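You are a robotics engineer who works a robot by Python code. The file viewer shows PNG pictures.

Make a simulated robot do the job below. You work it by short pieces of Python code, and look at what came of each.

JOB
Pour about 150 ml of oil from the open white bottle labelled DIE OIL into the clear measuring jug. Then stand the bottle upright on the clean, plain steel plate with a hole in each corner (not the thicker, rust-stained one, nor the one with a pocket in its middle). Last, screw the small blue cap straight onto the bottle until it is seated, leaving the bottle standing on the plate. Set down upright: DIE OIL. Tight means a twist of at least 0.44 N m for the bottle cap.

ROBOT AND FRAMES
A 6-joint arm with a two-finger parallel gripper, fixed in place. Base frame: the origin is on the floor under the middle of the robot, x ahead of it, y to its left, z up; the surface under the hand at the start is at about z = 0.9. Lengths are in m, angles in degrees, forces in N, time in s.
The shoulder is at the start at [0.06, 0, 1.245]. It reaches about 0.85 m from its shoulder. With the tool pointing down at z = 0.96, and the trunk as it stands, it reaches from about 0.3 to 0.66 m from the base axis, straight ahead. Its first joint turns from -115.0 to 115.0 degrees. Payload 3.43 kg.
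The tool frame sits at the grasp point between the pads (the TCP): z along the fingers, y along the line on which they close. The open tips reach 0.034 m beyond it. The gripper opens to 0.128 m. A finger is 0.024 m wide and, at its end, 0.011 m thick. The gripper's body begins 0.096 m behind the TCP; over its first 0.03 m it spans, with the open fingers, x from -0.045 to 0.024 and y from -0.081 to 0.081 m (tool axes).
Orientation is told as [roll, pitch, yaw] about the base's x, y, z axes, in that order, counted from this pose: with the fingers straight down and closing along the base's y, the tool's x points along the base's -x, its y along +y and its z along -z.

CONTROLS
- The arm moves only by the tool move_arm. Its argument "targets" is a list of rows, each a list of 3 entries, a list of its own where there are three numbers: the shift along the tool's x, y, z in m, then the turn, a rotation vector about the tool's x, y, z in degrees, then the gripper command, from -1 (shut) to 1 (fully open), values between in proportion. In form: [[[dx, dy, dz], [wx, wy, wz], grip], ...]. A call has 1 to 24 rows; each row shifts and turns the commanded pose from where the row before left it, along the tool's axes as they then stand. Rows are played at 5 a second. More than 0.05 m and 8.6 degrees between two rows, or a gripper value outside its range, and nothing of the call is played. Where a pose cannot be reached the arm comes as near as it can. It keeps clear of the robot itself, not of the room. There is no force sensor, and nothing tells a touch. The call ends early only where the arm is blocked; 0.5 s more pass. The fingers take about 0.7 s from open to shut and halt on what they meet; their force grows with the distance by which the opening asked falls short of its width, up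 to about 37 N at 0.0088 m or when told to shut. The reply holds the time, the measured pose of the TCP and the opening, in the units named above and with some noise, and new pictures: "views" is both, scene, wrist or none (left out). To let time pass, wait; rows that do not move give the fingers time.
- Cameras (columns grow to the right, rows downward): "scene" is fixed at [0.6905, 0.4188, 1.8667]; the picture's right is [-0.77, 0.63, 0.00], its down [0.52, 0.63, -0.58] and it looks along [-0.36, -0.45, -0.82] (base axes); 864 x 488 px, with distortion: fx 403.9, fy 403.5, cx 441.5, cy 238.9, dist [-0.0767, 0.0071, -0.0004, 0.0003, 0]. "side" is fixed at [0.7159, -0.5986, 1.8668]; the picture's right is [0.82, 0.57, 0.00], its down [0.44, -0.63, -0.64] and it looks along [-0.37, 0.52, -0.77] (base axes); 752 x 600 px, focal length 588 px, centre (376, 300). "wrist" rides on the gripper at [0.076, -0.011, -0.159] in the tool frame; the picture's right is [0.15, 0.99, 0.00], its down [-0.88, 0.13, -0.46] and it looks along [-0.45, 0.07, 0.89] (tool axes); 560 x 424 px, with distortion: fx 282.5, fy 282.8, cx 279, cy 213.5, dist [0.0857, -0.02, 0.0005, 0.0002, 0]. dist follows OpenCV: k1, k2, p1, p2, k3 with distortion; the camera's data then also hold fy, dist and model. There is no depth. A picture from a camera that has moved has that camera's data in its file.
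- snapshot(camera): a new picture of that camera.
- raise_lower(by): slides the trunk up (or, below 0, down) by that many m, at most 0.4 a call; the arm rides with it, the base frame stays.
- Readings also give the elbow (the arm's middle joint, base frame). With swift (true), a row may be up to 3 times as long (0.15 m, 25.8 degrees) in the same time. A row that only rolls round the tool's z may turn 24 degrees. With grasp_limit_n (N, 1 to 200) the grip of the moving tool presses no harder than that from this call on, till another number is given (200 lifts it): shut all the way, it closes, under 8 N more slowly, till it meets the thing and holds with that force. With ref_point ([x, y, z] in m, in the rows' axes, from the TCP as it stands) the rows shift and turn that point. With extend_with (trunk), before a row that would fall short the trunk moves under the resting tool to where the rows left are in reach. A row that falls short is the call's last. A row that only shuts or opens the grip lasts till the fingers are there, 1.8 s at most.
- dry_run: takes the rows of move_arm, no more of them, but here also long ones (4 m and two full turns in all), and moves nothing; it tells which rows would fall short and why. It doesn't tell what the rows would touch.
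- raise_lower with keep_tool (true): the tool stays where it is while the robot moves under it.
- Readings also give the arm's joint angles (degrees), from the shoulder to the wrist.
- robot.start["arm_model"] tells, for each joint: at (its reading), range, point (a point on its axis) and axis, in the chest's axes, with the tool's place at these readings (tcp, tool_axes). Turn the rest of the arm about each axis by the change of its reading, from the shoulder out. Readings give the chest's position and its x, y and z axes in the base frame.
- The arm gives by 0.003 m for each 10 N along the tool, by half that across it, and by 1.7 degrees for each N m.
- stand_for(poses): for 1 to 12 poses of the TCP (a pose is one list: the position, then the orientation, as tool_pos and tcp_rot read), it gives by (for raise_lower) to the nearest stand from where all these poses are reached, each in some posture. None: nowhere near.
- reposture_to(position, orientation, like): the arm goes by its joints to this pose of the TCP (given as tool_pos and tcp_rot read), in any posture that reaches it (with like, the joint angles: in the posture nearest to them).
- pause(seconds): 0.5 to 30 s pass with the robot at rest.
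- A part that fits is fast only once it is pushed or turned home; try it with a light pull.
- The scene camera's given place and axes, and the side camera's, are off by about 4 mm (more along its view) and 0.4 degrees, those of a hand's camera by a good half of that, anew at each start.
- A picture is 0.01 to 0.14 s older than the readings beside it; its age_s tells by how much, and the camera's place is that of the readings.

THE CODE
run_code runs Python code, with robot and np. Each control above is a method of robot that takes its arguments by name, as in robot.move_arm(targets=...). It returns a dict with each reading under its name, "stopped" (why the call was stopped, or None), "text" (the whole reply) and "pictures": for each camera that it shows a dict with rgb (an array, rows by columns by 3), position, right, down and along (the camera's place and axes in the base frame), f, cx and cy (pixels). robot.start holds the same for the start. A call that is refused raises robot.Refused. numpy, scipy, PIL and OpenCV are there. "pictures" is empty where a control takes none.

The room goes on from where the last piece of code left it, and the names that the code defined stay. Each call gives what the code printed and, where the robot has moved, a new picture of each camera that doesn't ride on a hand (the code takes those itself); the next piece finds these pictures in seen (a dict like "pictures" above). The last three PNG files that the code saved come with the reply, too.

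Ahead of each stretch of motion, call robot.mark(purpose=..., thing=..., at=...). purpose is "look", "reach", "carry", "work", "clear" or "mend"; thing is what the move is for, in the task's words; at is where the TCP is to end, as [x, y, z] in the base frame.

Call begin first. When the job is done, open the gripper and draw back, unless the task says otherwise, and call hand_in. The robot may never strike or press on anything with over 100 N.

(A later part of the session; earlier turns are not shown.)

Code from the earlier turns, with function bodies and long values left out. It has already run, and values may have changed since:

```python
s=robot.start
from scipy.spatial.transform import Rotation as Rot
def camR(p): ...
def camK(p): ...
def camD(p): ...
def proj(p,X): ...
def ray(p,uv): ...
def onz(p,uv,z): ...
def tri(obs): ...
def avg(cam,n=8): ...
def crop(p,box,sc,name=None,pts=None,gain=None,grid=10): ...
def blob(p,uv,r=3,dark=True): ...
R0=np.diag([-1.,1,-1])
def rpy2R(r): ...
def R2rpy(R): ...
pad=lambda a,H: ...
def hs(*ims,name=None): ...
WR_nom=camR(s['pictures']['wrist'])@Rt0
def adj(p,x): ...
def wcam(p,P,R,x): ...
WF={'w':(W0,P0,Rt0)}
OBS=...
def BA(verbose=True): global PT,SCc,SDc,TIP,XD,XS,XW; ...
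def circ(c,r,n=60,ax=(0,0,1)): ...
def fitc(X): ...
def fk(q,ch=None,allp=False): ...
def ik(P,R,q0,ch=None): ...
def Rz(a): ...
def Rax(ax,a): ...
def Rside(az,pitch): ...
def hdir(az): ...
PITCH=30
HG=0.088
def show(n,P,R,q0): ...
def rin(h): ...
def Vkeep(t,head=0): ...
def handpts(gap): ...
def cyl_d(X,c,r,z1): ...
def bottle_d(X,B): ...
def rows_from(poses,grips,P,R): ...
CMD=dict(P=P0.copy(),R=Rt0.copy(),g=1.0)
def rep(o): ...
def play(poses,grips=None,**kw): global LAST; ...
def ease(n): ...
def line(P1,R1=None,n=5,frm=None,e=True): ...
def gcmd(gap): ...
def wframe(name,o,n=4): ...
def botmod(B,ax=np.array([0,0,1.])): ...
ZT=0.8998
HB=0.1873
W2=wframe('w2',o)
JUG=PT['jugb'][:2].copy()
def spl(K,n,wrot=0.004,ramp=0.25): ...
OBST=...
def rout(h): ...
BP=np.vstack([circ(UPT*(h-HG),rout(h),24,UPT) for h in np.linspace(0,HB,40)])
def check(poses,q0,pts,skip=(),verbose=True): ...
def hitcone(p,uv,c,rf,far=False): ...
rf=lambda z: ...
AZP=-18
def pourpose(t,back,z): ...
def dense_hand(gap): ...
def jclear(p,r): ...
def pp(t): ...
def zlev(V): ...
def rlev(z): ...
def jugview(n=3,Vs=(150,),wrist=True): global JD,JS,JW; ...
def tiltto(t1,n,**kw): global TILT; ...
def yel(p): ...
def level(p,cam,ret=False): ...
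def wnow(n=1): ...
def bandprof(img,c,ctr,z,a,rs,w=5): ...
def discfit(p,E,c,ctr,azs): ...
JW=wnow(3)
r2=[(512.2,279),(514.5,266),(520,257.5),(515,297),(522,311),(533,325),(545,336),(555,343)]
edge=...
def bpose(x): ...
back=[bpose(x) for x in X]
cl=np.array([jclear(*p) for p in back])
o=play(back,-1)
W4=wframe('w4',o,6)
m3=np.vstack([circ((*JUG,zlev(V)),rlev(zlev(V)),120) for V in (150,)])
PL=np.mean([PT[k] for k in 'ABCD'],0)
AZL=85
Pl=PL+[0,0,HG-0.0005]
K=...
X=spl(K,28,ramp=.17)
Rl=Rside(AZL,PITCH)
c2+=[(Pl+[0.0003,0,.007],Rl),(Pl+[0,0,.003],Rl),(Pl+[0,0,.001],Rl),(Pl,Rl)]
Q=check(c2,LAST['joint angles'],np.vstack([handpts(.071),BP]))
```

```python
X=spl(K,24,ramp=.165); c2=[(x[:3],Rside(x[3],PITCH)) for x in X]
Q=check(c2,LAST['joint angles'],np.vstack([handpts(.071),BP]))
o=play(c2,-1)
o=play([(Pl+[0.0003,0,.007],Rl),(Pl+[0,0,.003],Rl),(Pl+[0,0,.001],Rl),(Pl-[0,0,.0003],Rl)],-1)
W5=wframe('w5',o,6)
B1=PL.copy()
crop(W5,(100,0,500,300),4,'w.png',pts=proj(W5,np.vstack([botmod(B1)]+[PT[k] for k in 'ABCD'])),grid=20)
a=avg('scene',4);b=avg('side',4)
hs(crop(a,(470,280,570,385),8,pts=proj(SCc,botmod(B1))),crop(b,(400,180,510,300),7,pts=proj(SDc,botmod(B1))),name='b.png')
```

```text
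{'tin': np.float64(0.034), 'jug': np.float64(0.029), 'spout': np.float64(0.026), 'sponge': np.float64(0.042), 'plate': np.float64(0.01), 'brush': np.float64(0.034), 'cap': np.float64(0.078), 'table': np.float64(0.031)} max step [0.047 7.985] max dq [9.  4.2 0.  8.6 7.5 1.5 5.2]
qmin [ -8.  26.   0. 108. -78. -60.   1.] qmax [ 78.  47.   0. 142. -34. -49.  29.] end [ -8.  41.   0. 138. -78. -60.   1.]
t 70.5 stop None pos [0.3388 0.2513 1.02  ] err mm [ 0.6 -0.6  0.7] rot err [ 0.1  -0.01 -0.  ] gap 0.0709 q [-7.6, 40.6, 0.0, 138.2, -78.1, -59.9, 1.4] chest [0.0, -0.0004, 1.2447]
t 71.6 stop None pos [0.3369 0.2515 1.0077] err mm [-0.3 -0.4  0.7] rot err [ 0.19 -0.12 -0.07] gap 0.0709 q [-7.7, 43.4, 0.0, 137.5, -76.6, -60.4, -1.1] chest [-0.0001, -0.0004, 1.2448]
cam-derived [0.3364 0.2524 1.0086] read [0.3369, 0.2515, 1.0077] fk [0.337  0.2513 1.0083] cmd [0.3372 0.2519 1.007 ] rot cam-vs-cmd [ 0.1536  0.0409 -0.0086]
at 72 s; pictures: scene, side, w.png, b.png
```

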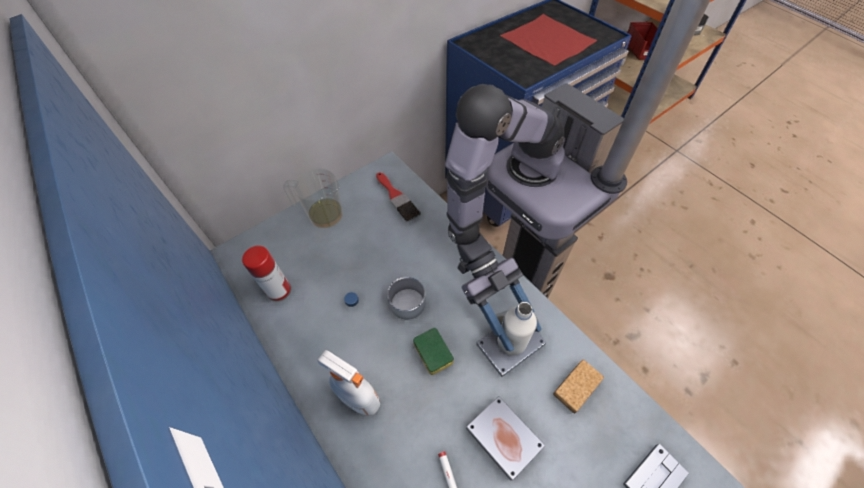

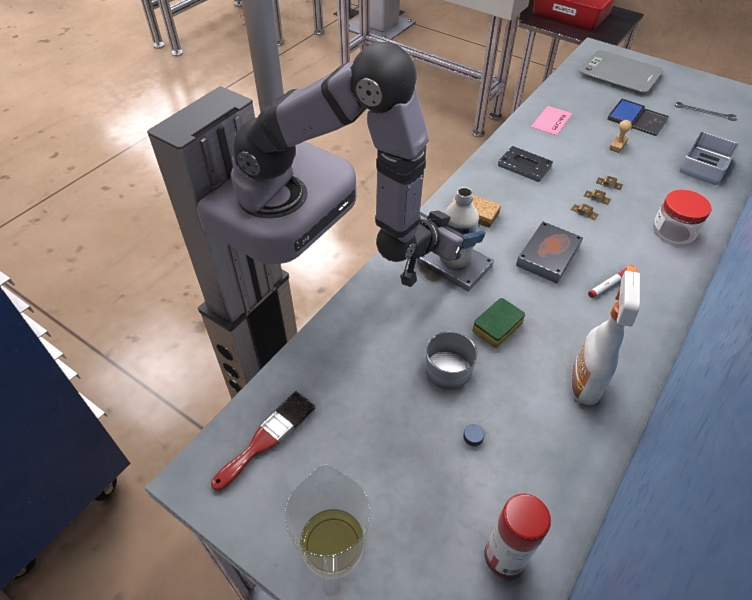

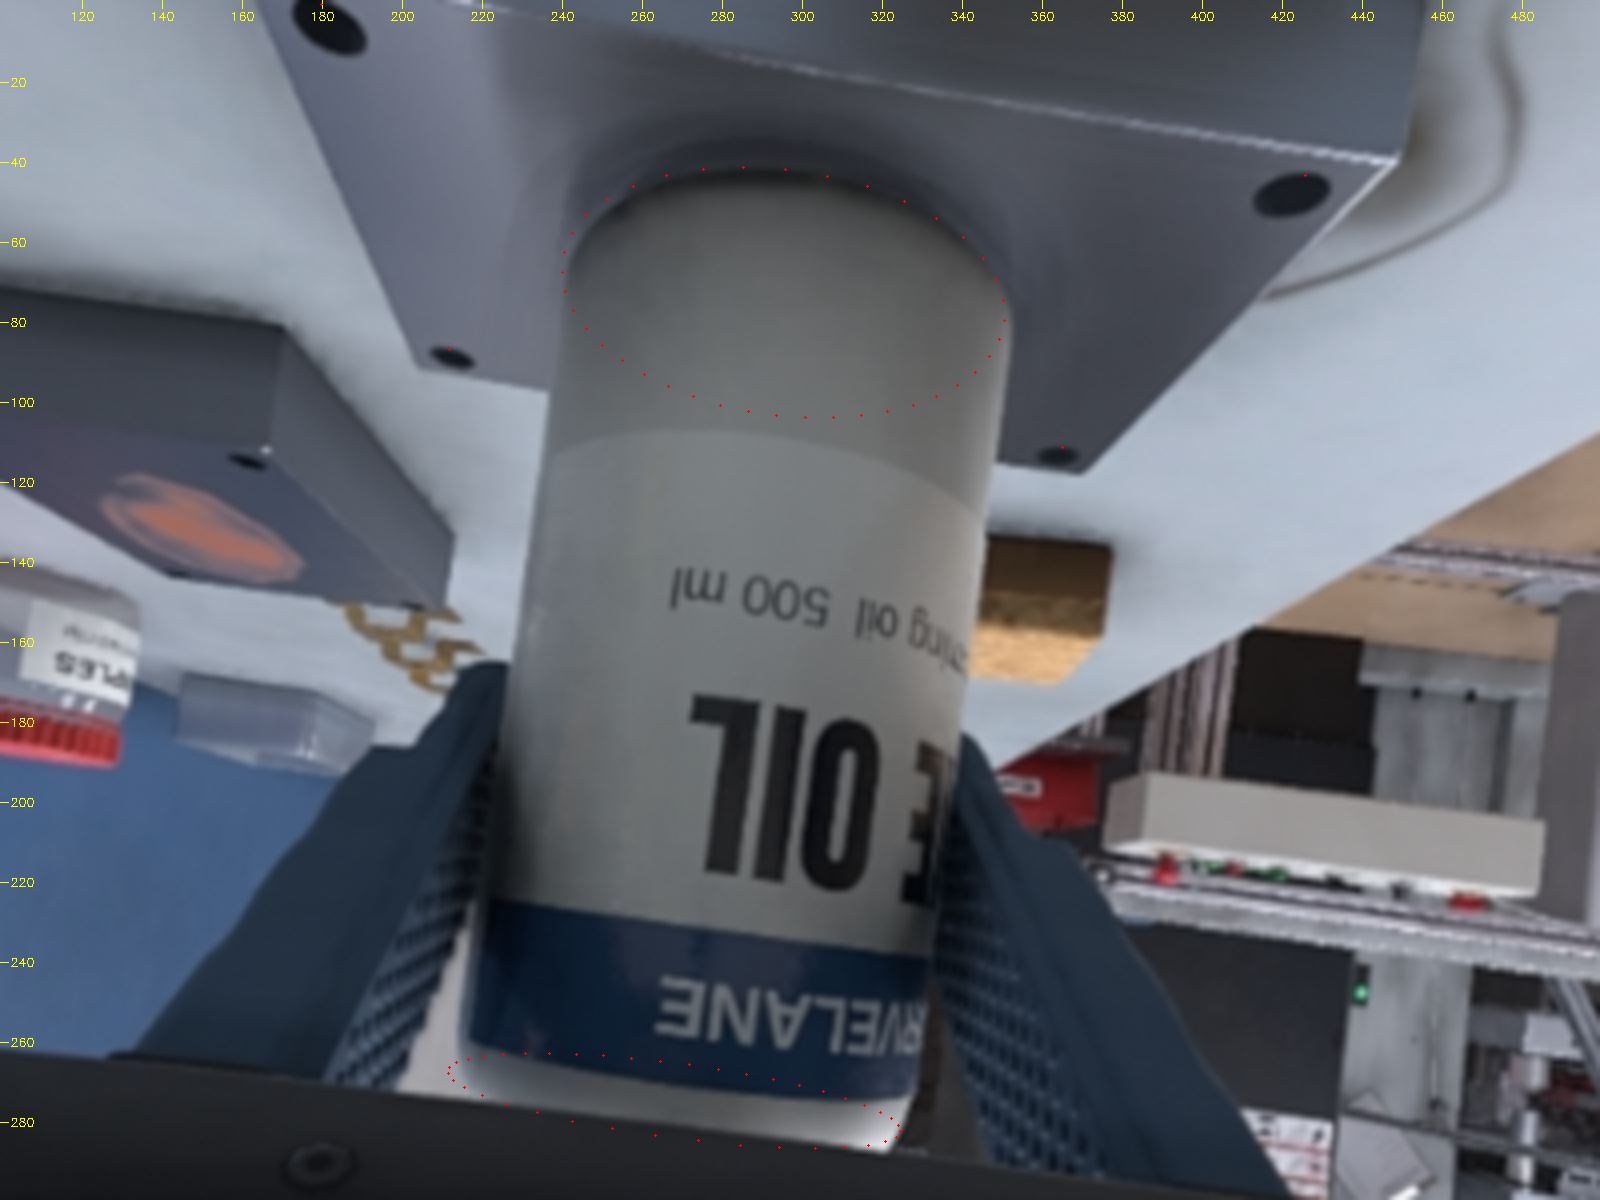

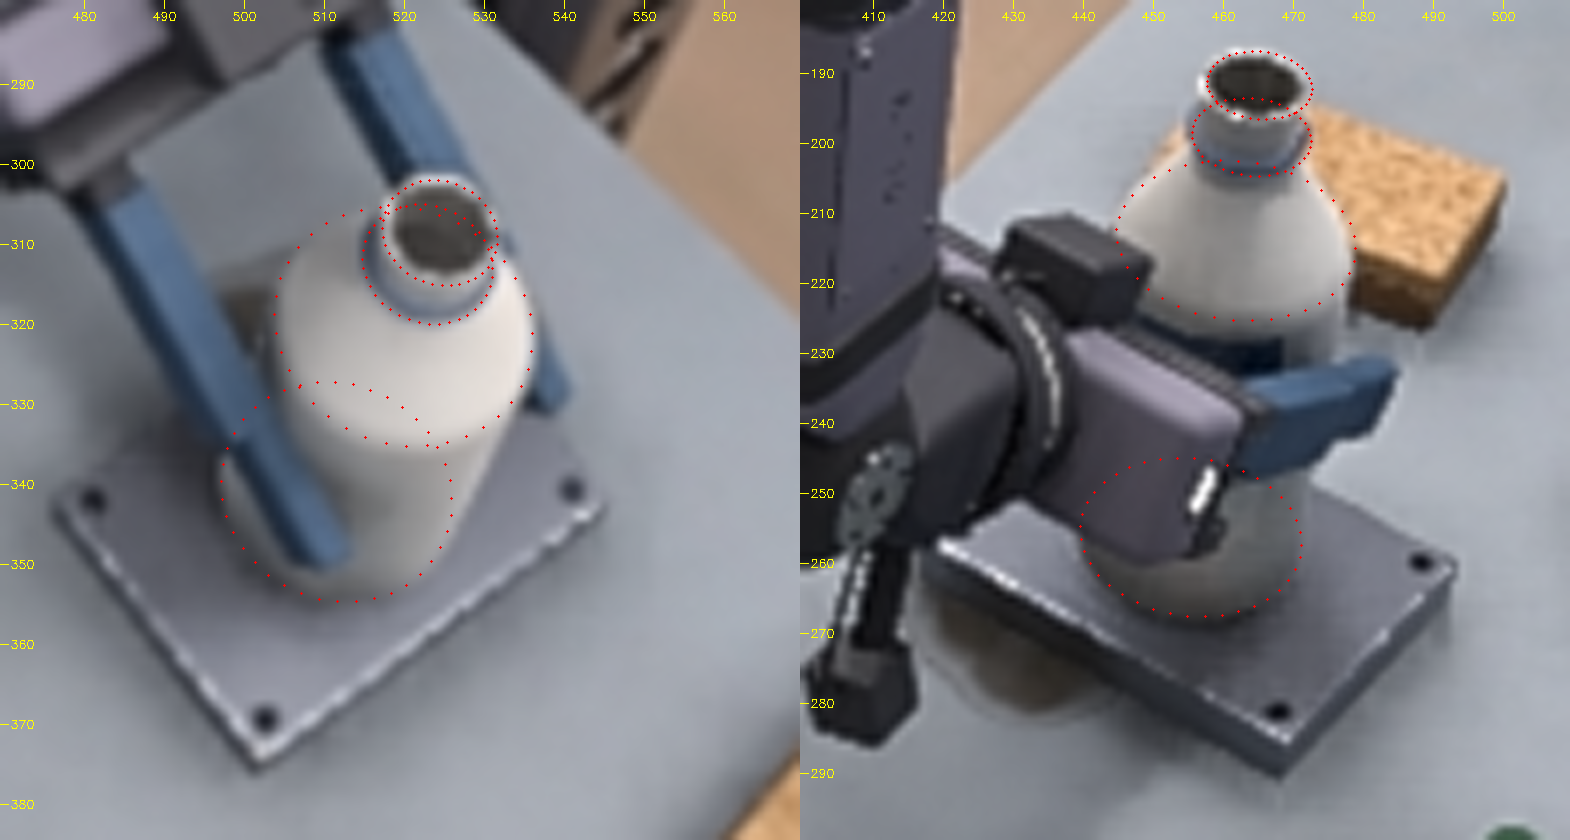

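```python
FKP={'w':(0.2613,0.2679,1.349),'w1':(0.4912,0.2104,1.0811),'w2':(0.5929,0.2612,0.988),'w3':(0.3943,-0.5105,1.0281),'w4':(0.357,-0.4658,1.04),'w5':(0.337,0.2513,1.0083)}
RD={'w':s['tool_pos'],'w1':[0.4905,0.21,1.0806],'w2':[0.5932,0.2613,0.9896],'w3':[0.3947,-0.5096,1.0278],'w4':[0.357,-0.4655,1.0389],'w5':[0.3369,0.2515,1.0077]}
A_=np.array([[WF[k][2].T@(WF[k][0]['position']-np.array(D_[k])) for k in FKP] for D_ in(FKP,RD)]); print(A_, A_.mean(1))
WP_nom=np.array([0.0763,-0.0110,-0.1597])
for k in FKP:
    p,_,Rm=WF[k]; WF[k]=(p,(p['position']-Rm@WP_nom+np.array(FKP[k])+np.array(RD[k]))/3,Rm)
for k,uv in(('A',(422.4,48.1)),('B',(363.5,113.3)),('C',(212.3,89)),('D',(181.8,6.3))): OBS.append((k,'w5',np.array(uv),.5))
OBS.append(('rA','w5',np.array((161.3,114.6)),.6))
OBS.append(('rA','w2',np.array((440.5,134.2)),.6)); OBS.append(('rD','w2',np.array((0,0)),1e3)); OBS.pop()
OBS.append(('rB','w2',np.array((0,0)),1e3)); OBS.pop()
W2c=wcam(*WF['w2'],XW); print({k:proj(W2c,PT[k]).round(1) for k in('rA','rB','rC','rD')})
OBS.pop()
OBS+=[('rD','w2',np.array((440.5,134.2)),.6),('rC','w2',np.array((537.5,174.2)),.7)]
BA()
```

```text
[[[ 0.0767 -0.011  -0.1606]
  [ 0.0771 -0.0109 -0.1603]
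  [ 0.0761 -0.0113 -0.1604]
  [ 0.0765 -0.0119 -0.1614]
  [ 0.0769 -0.01   -0.1608]
  [ 0.0756 -0.0093 -0.1598]]

 [[ 0.0764 -0.01   -0.1606]
  [ 0.0762 -0.0108 -0.16  ]
  [ 0.0776 -0.0112 -0.1599]
  [ 0.0763 -0.0128 -0.1616]
  [ 0.0759 -0.0102 -0.1613]
  [ 0.0752 -0.0094 -0.1603]]] [[ 0.0765 -0.0107 -0.1606]
 [ 0.0762 -0.0108 -0.1606]]
{'rA': array([[682.8,  72.3]]), 'rB': array([[742.5, 154.7]]), 'rC': array([[540.4, 172.5]]), 'rD': array([[442.5, 132.1]])}
cost 12.268677700638854 171
sc [ 1.7251  0.7456 -0.3582] [ 0.334  -0.2031  0.2516]
sd [-2.448   0.335  -1.6563] [ 0.2513 -0.0571  0.0059]
w [ 2.4304 -0.2065 -2.9524] [ 0.0964 -0.0898 -0.3368]
tip [ 0.0017  0.001  -0.0003]
A [0.2736 0.2168 0.9203] [0.5452 0.6397 0.6747]
B [0.2796 0.2985 0.9203] [0.5257 0.6926 0.6874]
C [0.4011 0.2897 0.9203] [0.5045 0.6903 0.6779]
D [0.3951 0.2079 0.9203] [0.5187 0.6252 0.6802]
brush [ 0.2702 -0.4209  0.9151] [1.5184 1.2602 2.0571]
cap [ 0.5788 -0.0973  0.9156] [1.0535 0.959  1.4735]
jugb [ 0.4884 -0.3911  0.8984] [1.4859 1.2539 2.324 ]
mouth0 [0.593  0.2627 1.0879] [0.7025 0.6651 0.6214]
pA [0.2616 0.6411 0.9208] [0.7783 1.1601 1.3967]
rA [0.4604 0.3368 0.9299] [0.5033 0.6992 0.6373]
rB [0.4563 0.4587 0.9299] [0.5408 0.8518 0.6598]
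rC [0.5383 0.4615 0.93  ] [0.5721 0.8962 0.651 ]
rD [0.5423 0.3396 0.9299] [0.605  0.7319 0.6438]
at 72 s; pictures: none, as the robot has not moved
```

```python
WP_nom=np.array([0.0763,-0.0108,-0.1606])
for k in FKP:
    p,_,Rm=WF[k]; WF[k]=(p,(p['position']-Rm@WP_nom+np.array(FKP[k])+np.array(RD[k]))/3,Rm)
BA(False); print(XW[:3]*1000,np.degrees(XW[3:]),PT['cap'],PT['A'],PT['mouth0'])
ZT=PT['A'][2]-.02; PL=np.mean([PT[k] for k in 'ABCD'],0)
B1=np.array([0.3369,0.2523,PL[2]])
OBST['bottle']=(B1[:2],.036,B1[2]+.14); OBST['neck']=(B1[:2],.022,B1[2]+HB)
def Rdown(yaw): return Rz(yaw)@R0
Rr=Rside(78,34); Pr=CMD['P']-.075*Rl[:,2]+[0.035,-0.015,0.035]
K=[[*CMD['P'],85,30],[*(CMD['P']-.04*Rl[:,2]+[0.002,0,.003]),85,30],[*(CMD['P']-.075*Rl[:,2]+[0.012,-.004,.014]),83,32],[*Pr,78,34]]
X=spl(K,6,ramp=.25); ret=[(x[:3],Rside(x[3],x[4])) for x in X]
Q=check(ret,LAST['joint angles'],handpts(.115))
CAP=PT['cap'].copy()
for yaw in(60,75,100,130,155):
    Pc=np.r_[CAP[:2],0.99]; qc=show('cap %d'%yaw,Pc,Rdown(yaw),[10,55,0,75,0,50,-10-yaw])
    path=[fk(Q[-1]+(qc-Q[-1])*t) for t in np.linspace(0,1,25)]
    best={k:min(cyl_d(handpts(.115)@r.T+p,*v) for p,r in path) for k,v in OBST.items()}
    print({k:round(float(v),3) for k,v in best.items() if v<.08}); 
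print(np.array([p for p,r in path])[::3])
```

```text
[ 2.5106 -0.3959 -2.3307] [ 0.0986 -0.0944 -0.3356] [ 0.5789 -0.0973  0.9155] [0.2737 0.2168 0.9202] [0.5931 0.2626 1.0879]
{'tin': np.float64(0.061), 'plate': np.float64(0.065), 'bottle': np.float64(0.009), 'neck': np.float64(0.017)} max step [0.026 3.486] max dq [4.8 4.9 0.  1.5 5.9 1.4 5.3]
qmin [ -6.  24.   0. 138. -95. -60.  -0.] qmax [  7.  42.   0. 141. -79. -56.  19.] end [  7.  24.   0. 141. -95. -56.  19.]
cap 60 [ 0.579 -0.097  0.99 ] [ 11.  54.   0.  71.   0.  54. -71.] 0.0 elbow [ 0.32 -0.05  1.39] wrist [ 0.58 -0.1   1.24]
{'spray': 0.06, 'tin': 0.026, 'can': 0.038, 'sponge': 0.044, 'cap': 0.023, 'bottle': 0.009, 'neck': 0.017}
cap 75 [ 0.579 -0.097  0.99 ] [ 11.  54.   0.  71.   0.  54. -86.] 0.0 elbow [ 0.32 -0.05  1.39] wrist [ 0.58 -0.1   1.24]
{'spray': 0.058, 'tin': 0.023, 'can': 0.043, 'sponge': 0.044, 'cap': 0.025, 'bottle': 0.01, 'neck': 0.017}
cap 100 [ 0.579 -0.097  0.99 ] [  11.   54.    0.   71.    0.   54. -111.] 0.0 elbow [ 0.32 -0.05  1.39] wrist [ 0.58 -0.1   1.24]
{'spray': 0.055, 'tin': 0.018, 'can': 0.059, 'sponge': 0.045, 'cap': 0.029, 'bottle': 0.01, 'neck': 0.017}
cap 130 [ 0.579 -0.097  0.99 ] [  11.   54.    0.   71.    0.   54. -141.] 0.0 elbow [ 0.32 -0.05  1.39] wrist [ 0.58 -0.1   1.24]
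{'spray': 0.049, 'tin': 0.014, 'sponge': 0.042, 'cap': 0.033, 'bottle': 0.01, 'neck': 0.017}
cap 155 [ 0.579 -0.097  0.99 ] [  11.   54.    0.   71.    0.   54. -166.] 0.0 elbow [ 0.32 -0.05  1.39] wrist [ 0.58 -0.1   1.24]
{'spray': 0.046, 'spray2': 0.079, 'tin': 0.014, 'can': 0.08, 'sponge': 0.04, 'cap': 0.036, 'bottle': 0.01, 'neck': 0.017}
[[ 0.3666  0.1722  1.0795]
 [ 0.4663  0.1171  1.0522]
 [ 0.5433  0.0487  1.0369]
 [ 0.5925 -0.0215  1.028 ]
 [ 0.615  -0.0818  1.0202]
 [ 0.6164 -0.1228  1.0105]
 [ 0.6055 -0.1388  0.9995]
 [ 0.5909 -0.129   0.9908]
 [ 0.5789 -0.0973  0.99  ]]
at 72 s; pictures: none, as the robot has not moved
```

```python
Pr=np.array([0.39,0.155,1.095])
K=[[*CMD['P'],85,30],[*(CMD['P']-.04*Rl[:,2]+[0.002,0,.003]),85,30],[*(CMD['P']-.078*Rl[:,2]+[0.014,-.004,.016]),83,32],[*Pr,77,35]]
X=spl(K,7,ramp=.25); ret=[(x[:3],Rside(x[3],x[4])) for x in X]
Q=check(ret,LAST['joint angles'],handpts(.12))
YC=100; Pc=np.r_[CAP[:2],1.015]; qc=show('cap',Pc,Rdown(YC),[10,55,0,75,0,50,-10-YC])
path=[fk(Q[-1]+(qc-Q[-1])*t) for t in np.linspace(0,1,25)]
print({k:round(float(min(cyl_d(handpts(.12)@r.T+p,*v) for p,r in path)),3) for k,v in OBST.items() if k in('tin','can','spray','bottle','neck','sponge')})
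robot.mark(purpose='clear',thing='DIE OIL bottle on the plate',at=list(map(float,Pr)))
o=play([(CMD['P'],CMD['R'])]+ret,[gcmd(.11)]*3+[gcmd(.12)]*3+[gcmd(.11),gcmd(.09)])
def wframe(name,o,n=4):
    p=avg('wrist',n); Rm=camR(p).T@WR_nom; Pm=p['position']-Rm@WP_nom
    Pj,Rj=fk(np.array(o['joint angles']),np.array(o['chest position'])); Pa=(Pm+Pj+np.array(o['tool_pos']))/3
    print('cam',Pm,'fk',Pj,'mean-cmd mm',(Pa-CMD['P'])*1000,'rot-cmd',Rot.from_matrix(Rm@CMD['R'].T).as_rotvec(degrees=True))
    WF[name]=(p,Pa,Rm); return wcam(p,Pa,Rm,XW)
W6=wframe('w6',o,6)
crop(W6,(100,0,560,300),4,'w.png',pts=proj(W6,np.vstack([botmod(B1)]+[PT[k] for k in 'ABCD'])),grid=20)
S6=avg('scene',6);D6=avg('side',6)
hs(crop(S6,(505,295,545,335),20,pts=proj(SCc,botmod(B1))),crop(D6,(445,180,485,220),20,pts=proj(SDc,botmod(B1))),name='b.png')
```

```text
{'tin': np.float64(0.061), 'plate': np.float64(0.065), 'bottle': np.float64(0.017), 'neck': np.float64(0.026)} max step [0.027 2.805] max dq [5.  5.  0.  2.2 6.1 0.9 6.2]
qmin [  -6.   22.    0.  136. -101.  -60.   -0.] qmax [  9.  42.   0. 141. -79. -56.  26.] end [   9.   22.    0.  136. -101.  -56.   26.]
cap [ 0.579 -0.097  1.015] [  11.   52.    0.   71.    0.   57. -111.] 0.0 elbow [ 0.31 -0.05  1.4 ] wrist [ 0.58 -0.1   1.27]
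{'spray': 0.048, 'tin': 0.05, 'can': 0.038, 'sponge': 0.072, 'bottle': 0.024, 'neck': 0.026}
t 74.1 stop None pos [0.3901 0.1547 1.0969] err mm [ 0.1 -0.3  1.9] rot err [-0.   0.  -0.2] gap 0.0904 q [9.3, 21.5, 0.0, 136.6, -101.3, -56.6, 26.5] chest [0.0, -0.0006, 1.2447]
cam [0.3889 0.1541 1.0971] fk [0.3896 0.1537 1.0966] mean-cmd mm [-0.489  -0.8536  1.8808] rot-cmd [ 0.0847  0.0649 -0.0605]
at 74 s; pictures: scene, side, w.png, b.png
```

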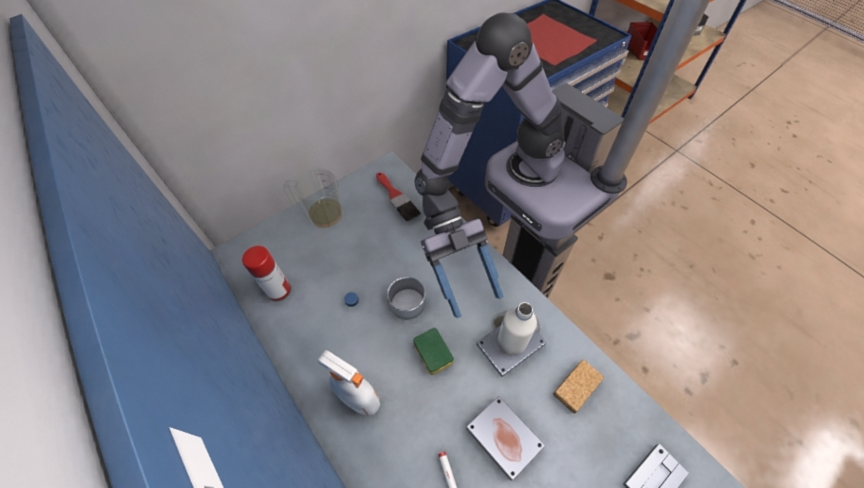

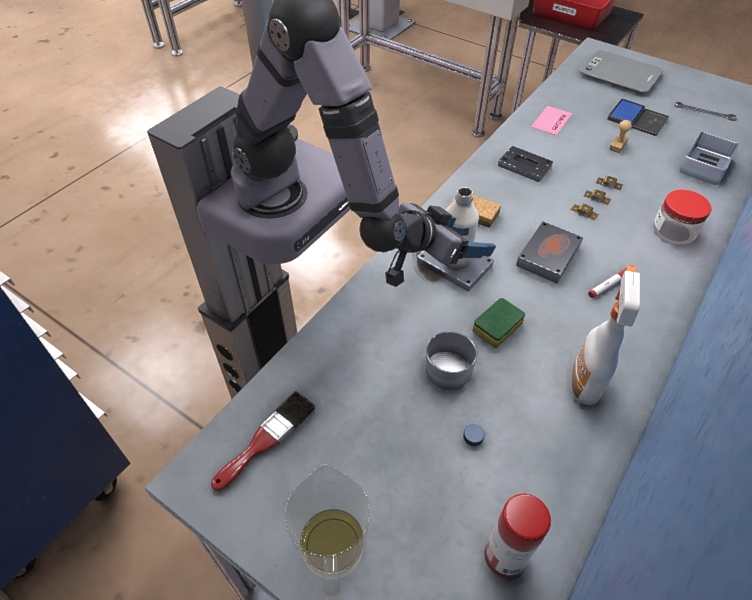

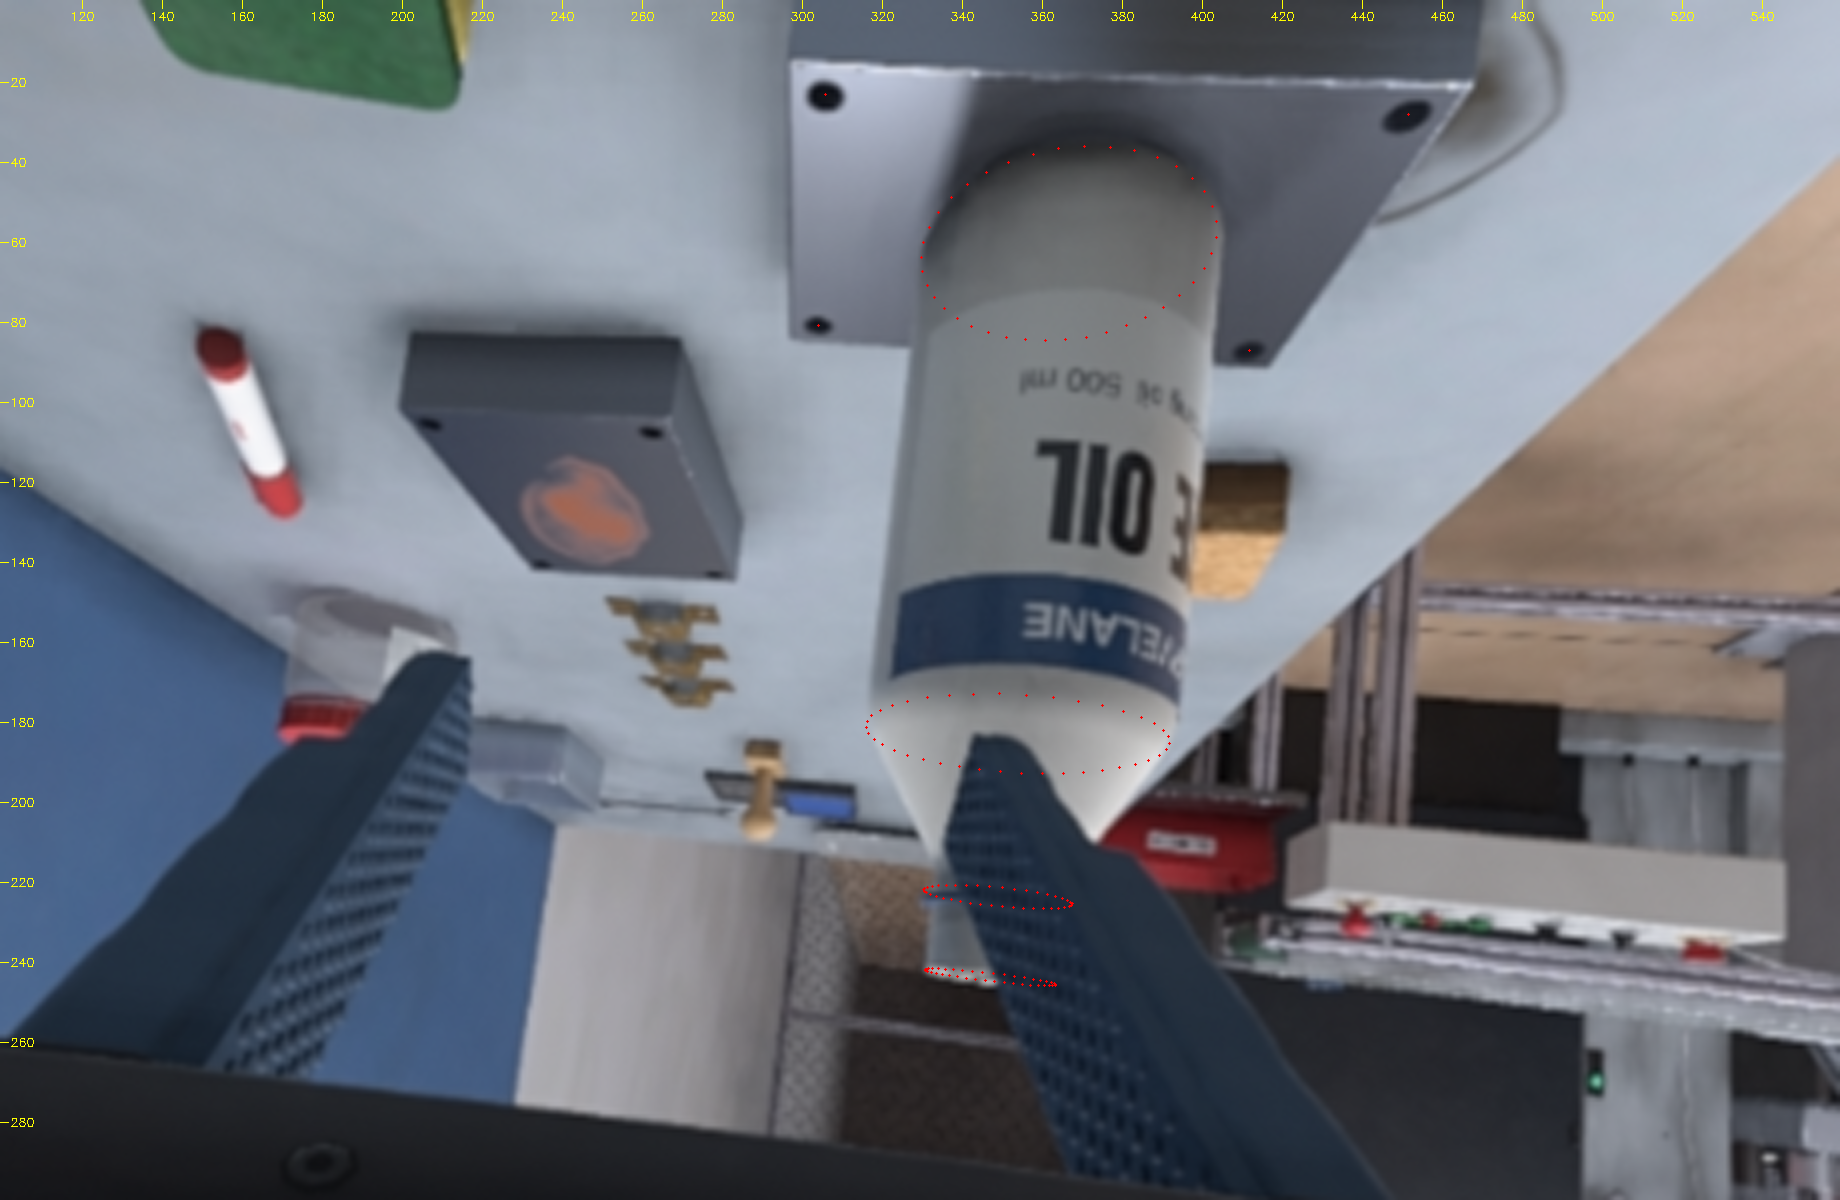

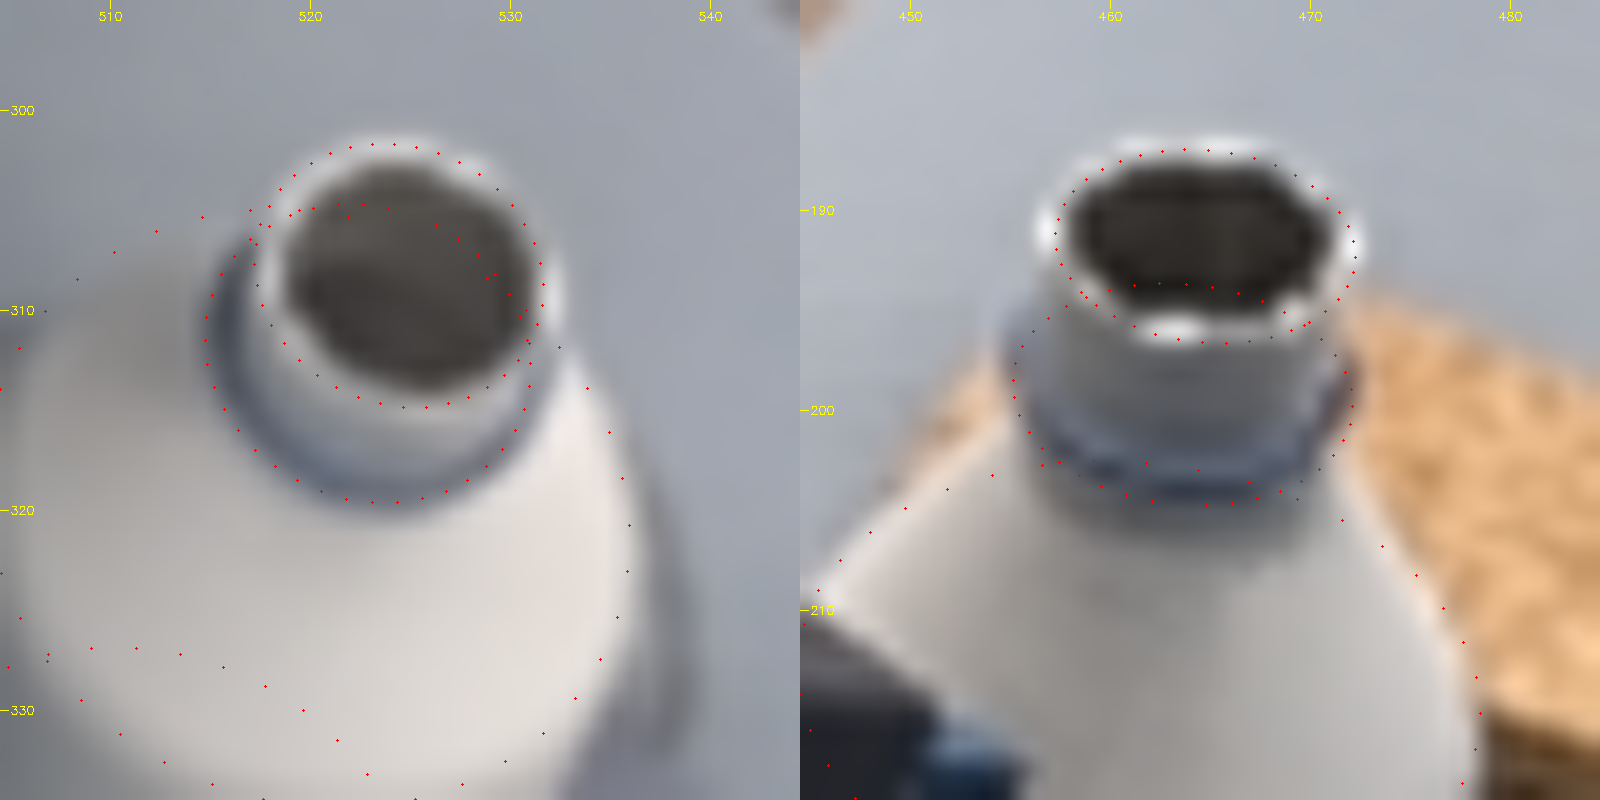

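```python
for k,uv in(('A',(451.2,28.5)),('B',(411.7,87.2)),('C',(304,80.8)),('D',(305.8,23.6)),('rA',(262.3,107.5)),('rD',(207,105.5))): OBS.append((k,'w6',blob(W6,uv,5 if k in 'AD' else 4),.4))
OBS+=[('mouth1','sc',np.array((524.9,308.4)),.3),('mouth1','sd',np.array((464.6,191.5)),.3)]
BA(False); print(PT['mouth1'],PT['cap'])
CAP=PT['cap'].copy(); Pc=np.r_[CAP[:2],1.015]; qc=show('cap',Pc,Rdown(YC),qc)
robot.mark(purpose='reach',thing='small blue cap',at=[float(CAP[0]),float(CAP[1]),0.936])
o=robot.reposture_to(position=list(map(float,Pc)),orientation=list(map(float,R2rpy(Rdown(YC)))),like=list(map(float,qc)))
CMD.update(P=Pc,R=Rdown(YC)); rep(o); LAST=o
W7=wframe('w7',o,6)
def capmod(c,ax=np.array([0,0,1.]),r=.0172,h=.0155): return np.vstack([circ(c,r,40,ax),circ(c-ax*h,r,40,ax)])
u,v=proj(W7,CAP)[0].astype(int)
crop(W7,(u-40,v-45,u+40,v+35),12,'c.png',pts=proj(W7,capmod(CAP)))
crop(W7,(0,0,560,424),2,'w.png',grid=20)
```

```text
[0.3362 0.2531 1.108 ] [ 0.5789 -0.0973  0.9156]
cap [ 0.579 -0.097  1.015] [  11.   52.    0.   71.    0.   57. -111.] 0.0 elbow [ 0.31 -0.05  1.4 ] wrist [ 0.58 -0.1   1.27]
t 77.9 stop None pos [ 0.5784 -0.0966  1.0159] err mm [-0.5  0.7  0.9] rot err [ 0.13 -0.18 -0.1 ] gap 0.0904 q [10.6, 51.6, 0.0, 71.5, 0.1, 56.9, -110.8] chest [-0.0003, -0.0005, 1.2447]
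cam [ 0.5791 -0.0976  1.0153] fk [ 0.5782 -0.0971  1.0146] mean-cmd mm [-0.2864  0.123   0.2846] rot-cmd [ 0.1081 -0.0206  0.0353]
at 78 s; pictures: scene, side, c.png, w.png
```

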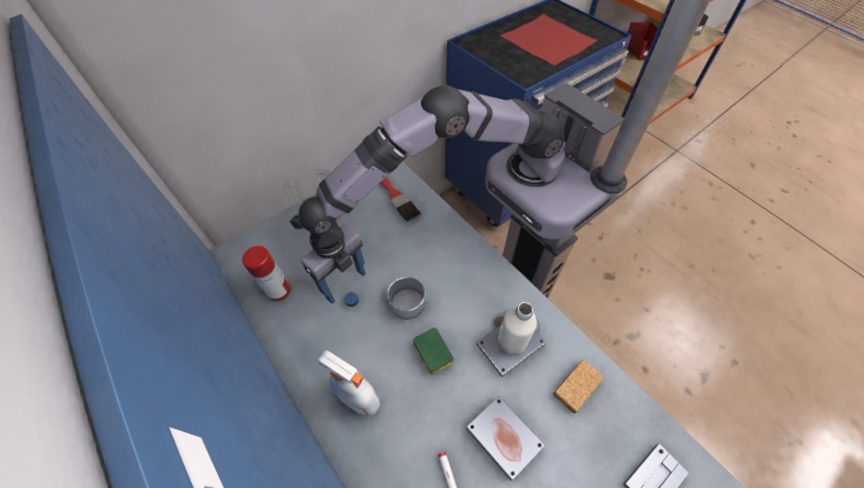

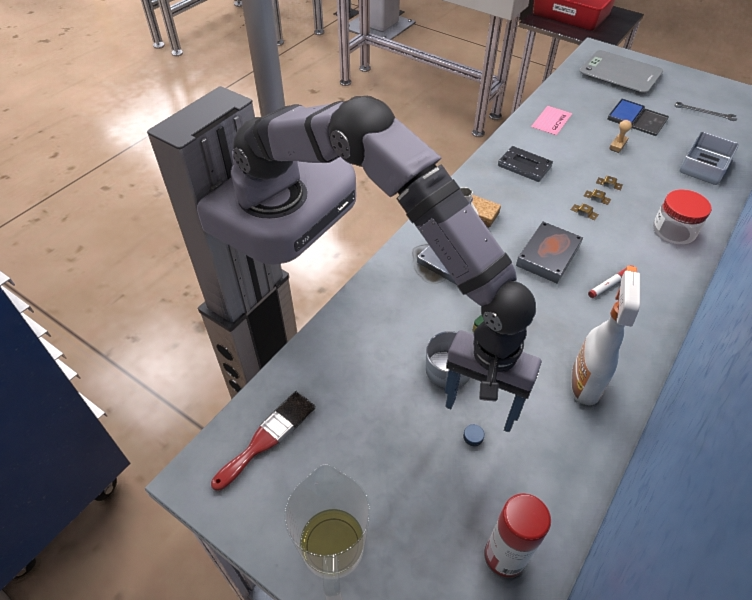

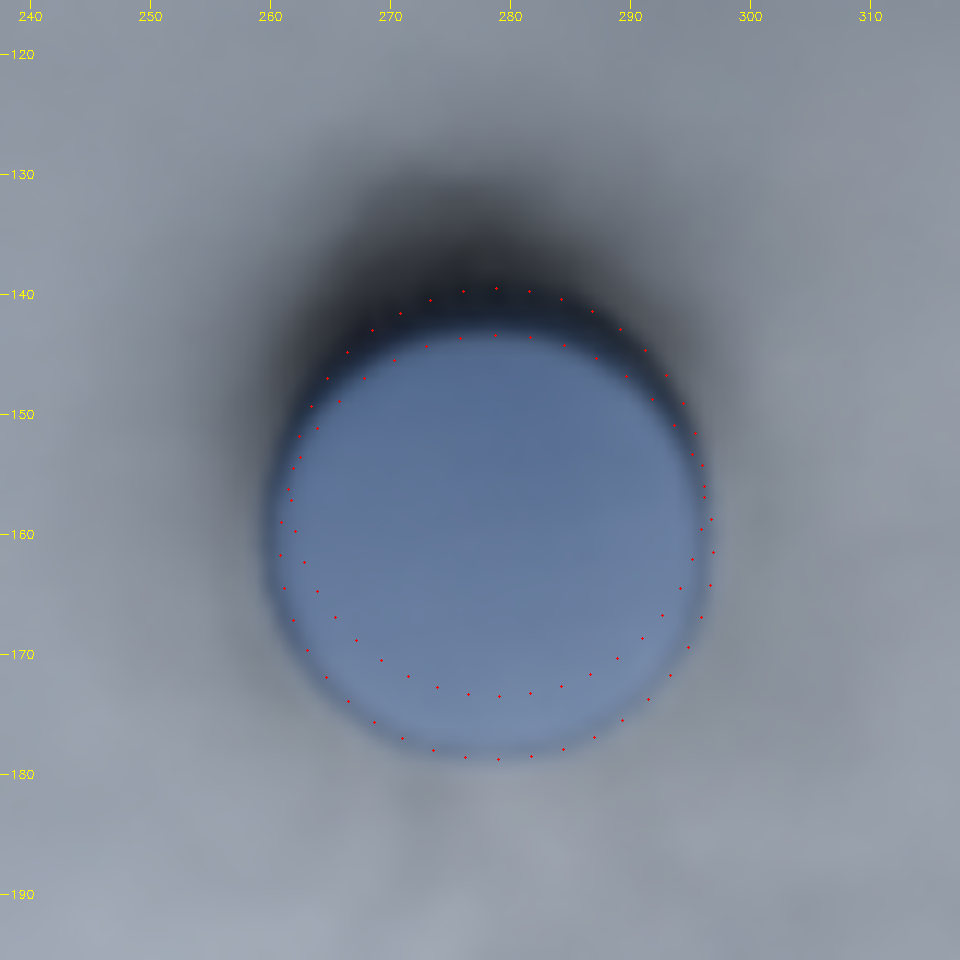

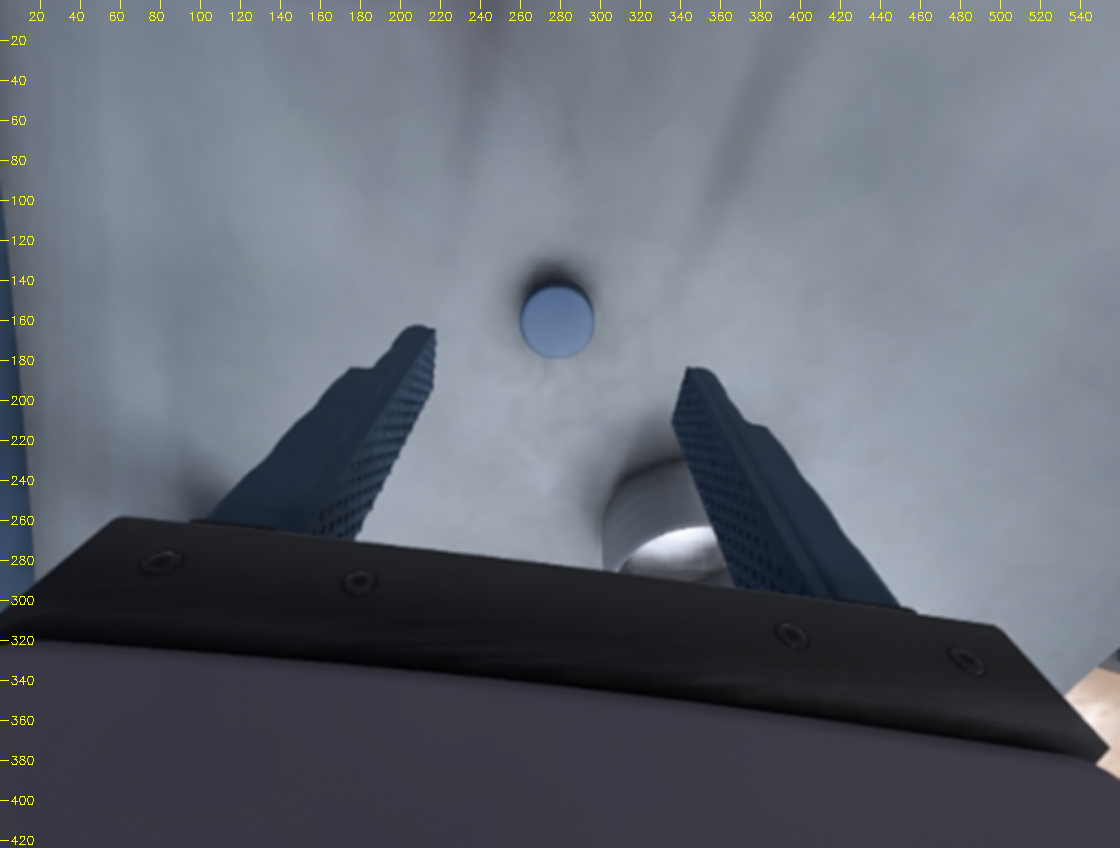

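```python
OBS.append(('cap','w7',np.array((278.1,160.7)),.3)); BA(False); CAP=PT['cap'].copy(); ZT=PT['A'][2]-.02; print(CAP,ZT,PT['mouth1'])
Pcg=np.r_[CAP[:2],ZT+.034+.0015]
ps=line(Pcg+[0,0,.002],n=5)+[(Pcg,CMD['R'])]
gs=[gcmd(g_) for g_ in(.08,.068,.058,.052,.05,.05)]
o=play(ps+[ps[-1]],gs+[-1],grasp_limit_n=200)
W8=wframe('w8',o,6)
u,v=proj(W8,CAP)[0].astype(int)
crop(W8,(u-55,v-50,u+55,v+50),10,'c.png',pts=proj(W8,capmod(CAP,r=.0177)))
D8=avg('side',4); crop(D8,(445,395,505,455),14,'b.png',pts=proj(SDc,capmod(CAP,r=.0177)))
```

```text
[ 0.5796 -0.0976  0.9153] 0.9001264273989268 [0.3363 0.2531 1.108 ]
t 79.9 stop None pos [ 0.5803 -0.0983  0.935 ] err mm [ 0.7 -0.7 -0.6] rot err [0.16 0.23 0.1 ] gap 0.0339 q [10.7, 61.3, 0.0, 69.2, 0.2, 49.6, -110.9] chest [-0.0001, -0.0005, 1.2447]
cam [ 0.5788 -0.0983  0.9346] fk [ 0.5808 -0.0982  0.9355] mean-cmd mm [ 0.3892 -0.7056 -0.5867] rot-cmd [0.1712 0.2944 0.1308]
at 80 s; pictures: scene, side, c.png, b.png
```

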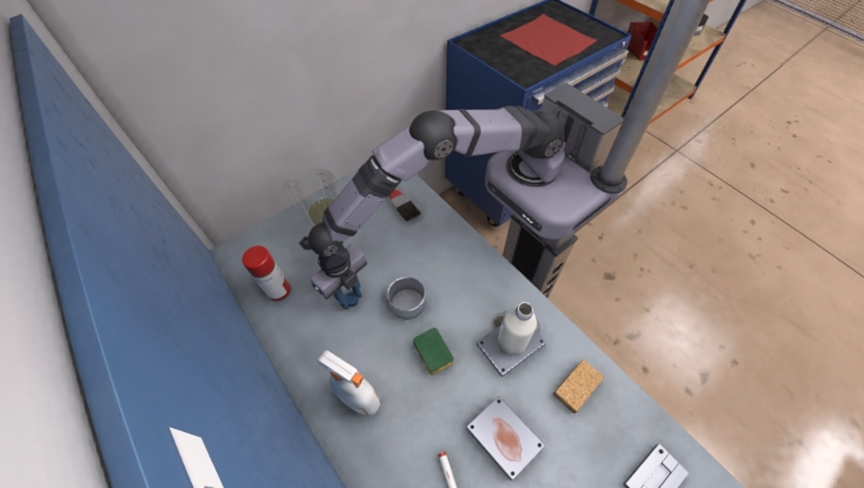

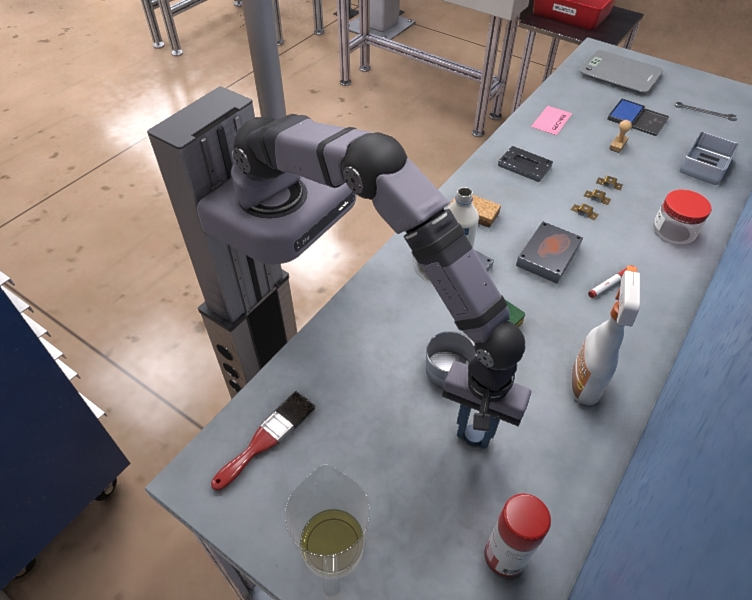

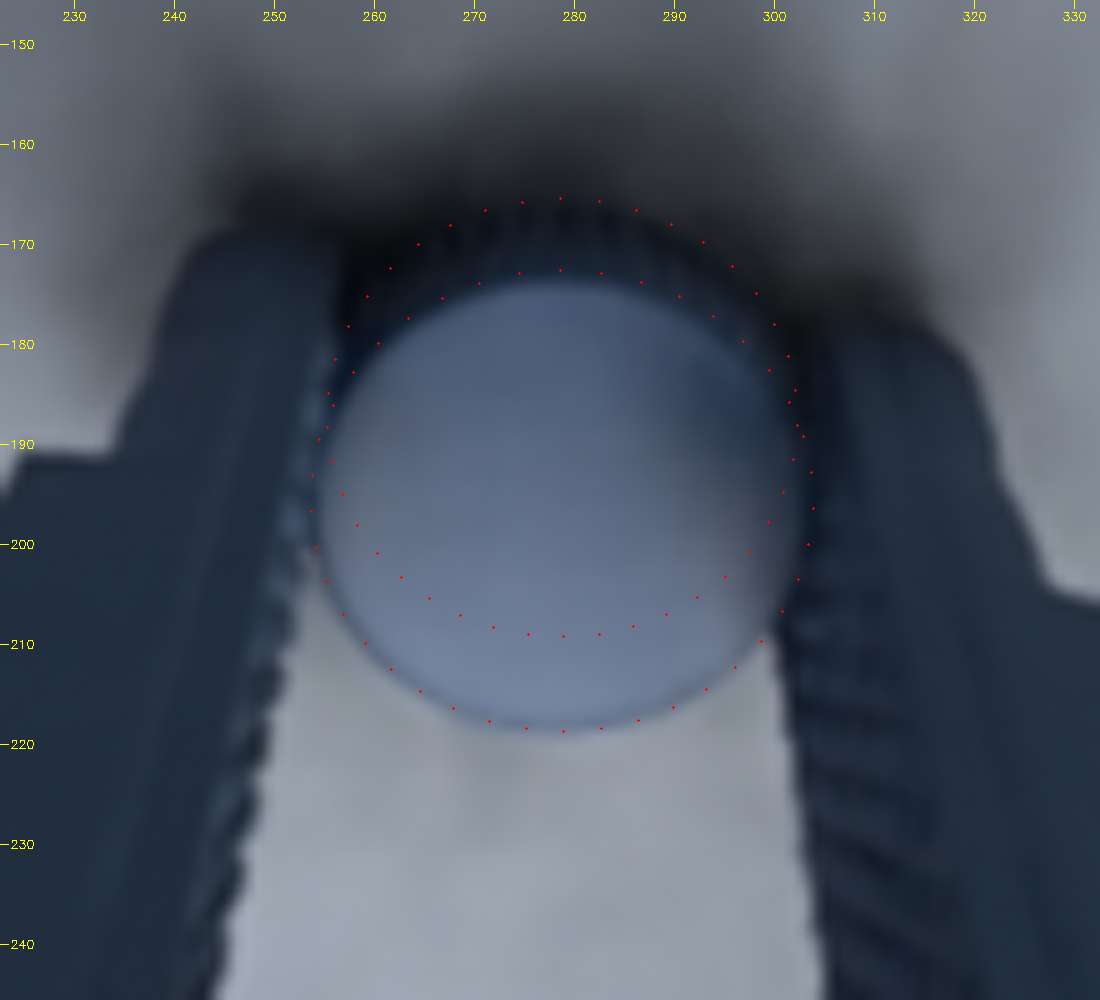

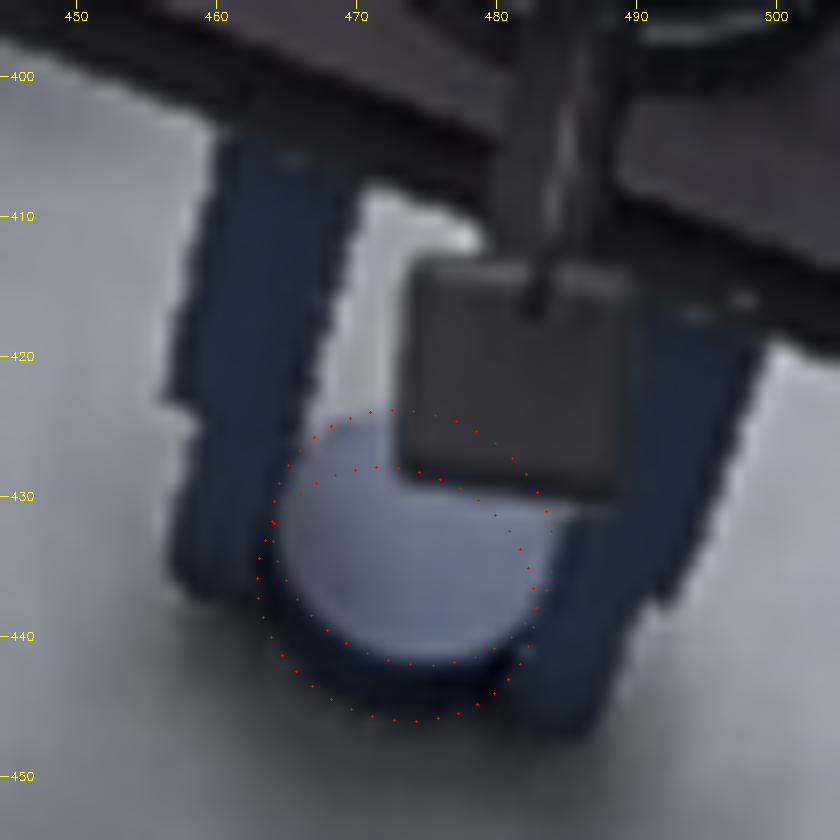

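```python
def toolcam(p): return wcam(p,np.zeros(3),np.eye(3),XW)
def cap_in_tool(p,uv,z): 
    c=toolcam(p); d=ray(c,uv); return c['position']+d*(z-c['position'][2])/d[2]
CT0=cap_in_tool(W8,(278.6,196.3),0.0198); print('cap top in tool',CT0)
M1=PT['mouth1'].copy(); YS=210
Ph=np.r_[M1[:2],M1[2]+.035+.05]
K=[[*CMD['P'],YC],[.578,-.095,.975,YC+3],[.54,-.03,1.08,128],[.44,.125,1.185,172],[.36,.228,1.202,202],[*Ph,YS]]
X=spl(K,19,ramp=.2); c3=[(x[:3],Rdown(x[3])) for x in X]
Q=check(c3,LAST['joint angles'],handpts(.034),skip=('cap',))
d=robot.dry_run(targets=rows_from(c3,[-1]*len(c3),CMD['P'],CMD['R']));print(d['text'])
assert 'every row is in reach' in d['text']
robot.mark(purpose='carry',thing='small blue cap onto the DIE OIL bottle',at=[float(M1[0]),float(M1[1]),float(M1[2]+.028)])
o=play(c3,-1)
W9=wframe('w9',o,6)
u,v=proj(W9,M1)[0].astype(int)
crop(W9,(u-60,v-55,u+60,v+60),9,'c.png',pts=np.vstack([proj(W9,np.vstack([circ(M1,.015),circ(M1,.013)])),proj(toolcam(W9),circ(CT0,.0177))]))
crop(W9,(0,0,560,424),2,'w.png',grid=20,pts=proj(W9,[PT[k] for k in 'ABCD']))
```

```text
cap top in tool [-0.0005  0.0001  0.0198]
{'tin': np.float64(0.063), 'can': np.float64(0.046), 'neck': np.float64(0.051), 'table': np.float64(0.012)} max step [0.036 7.515] max dq [4.8 5.4 0.  3.9 0.  2.3 5.1]
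qmin [ -43.    9.    0.   70.    0.   50. -167.] qmax [  11.   60.    0.  104.    0.   69. -111.] end [ -43.    9.    0.  104.    0.   67. -167.]
every row is in reach
t 84.2 stop None pos [0.3376 0.2525 1.195 ] err mm [ 1.3 -0.6  2. ] rot err [-0.09 -0.05  0.  ] gap 0.0339 q [-42.4, 9.5, 0.0, 103.8, -0.1, 66.9, -167.6] chest [-0.0001, -0.0005, 1.2447]
cam [0.3372 0.2513 1.1927] fk [0.3369 0.2519 1.1932] mean-cmd mm [ 0.9589 -1.1682  0.6732] rot-cmd [-0.2392 -0.0493 -0.0074]
at 84 s; pictures: scene, side, c.png, w.png
```

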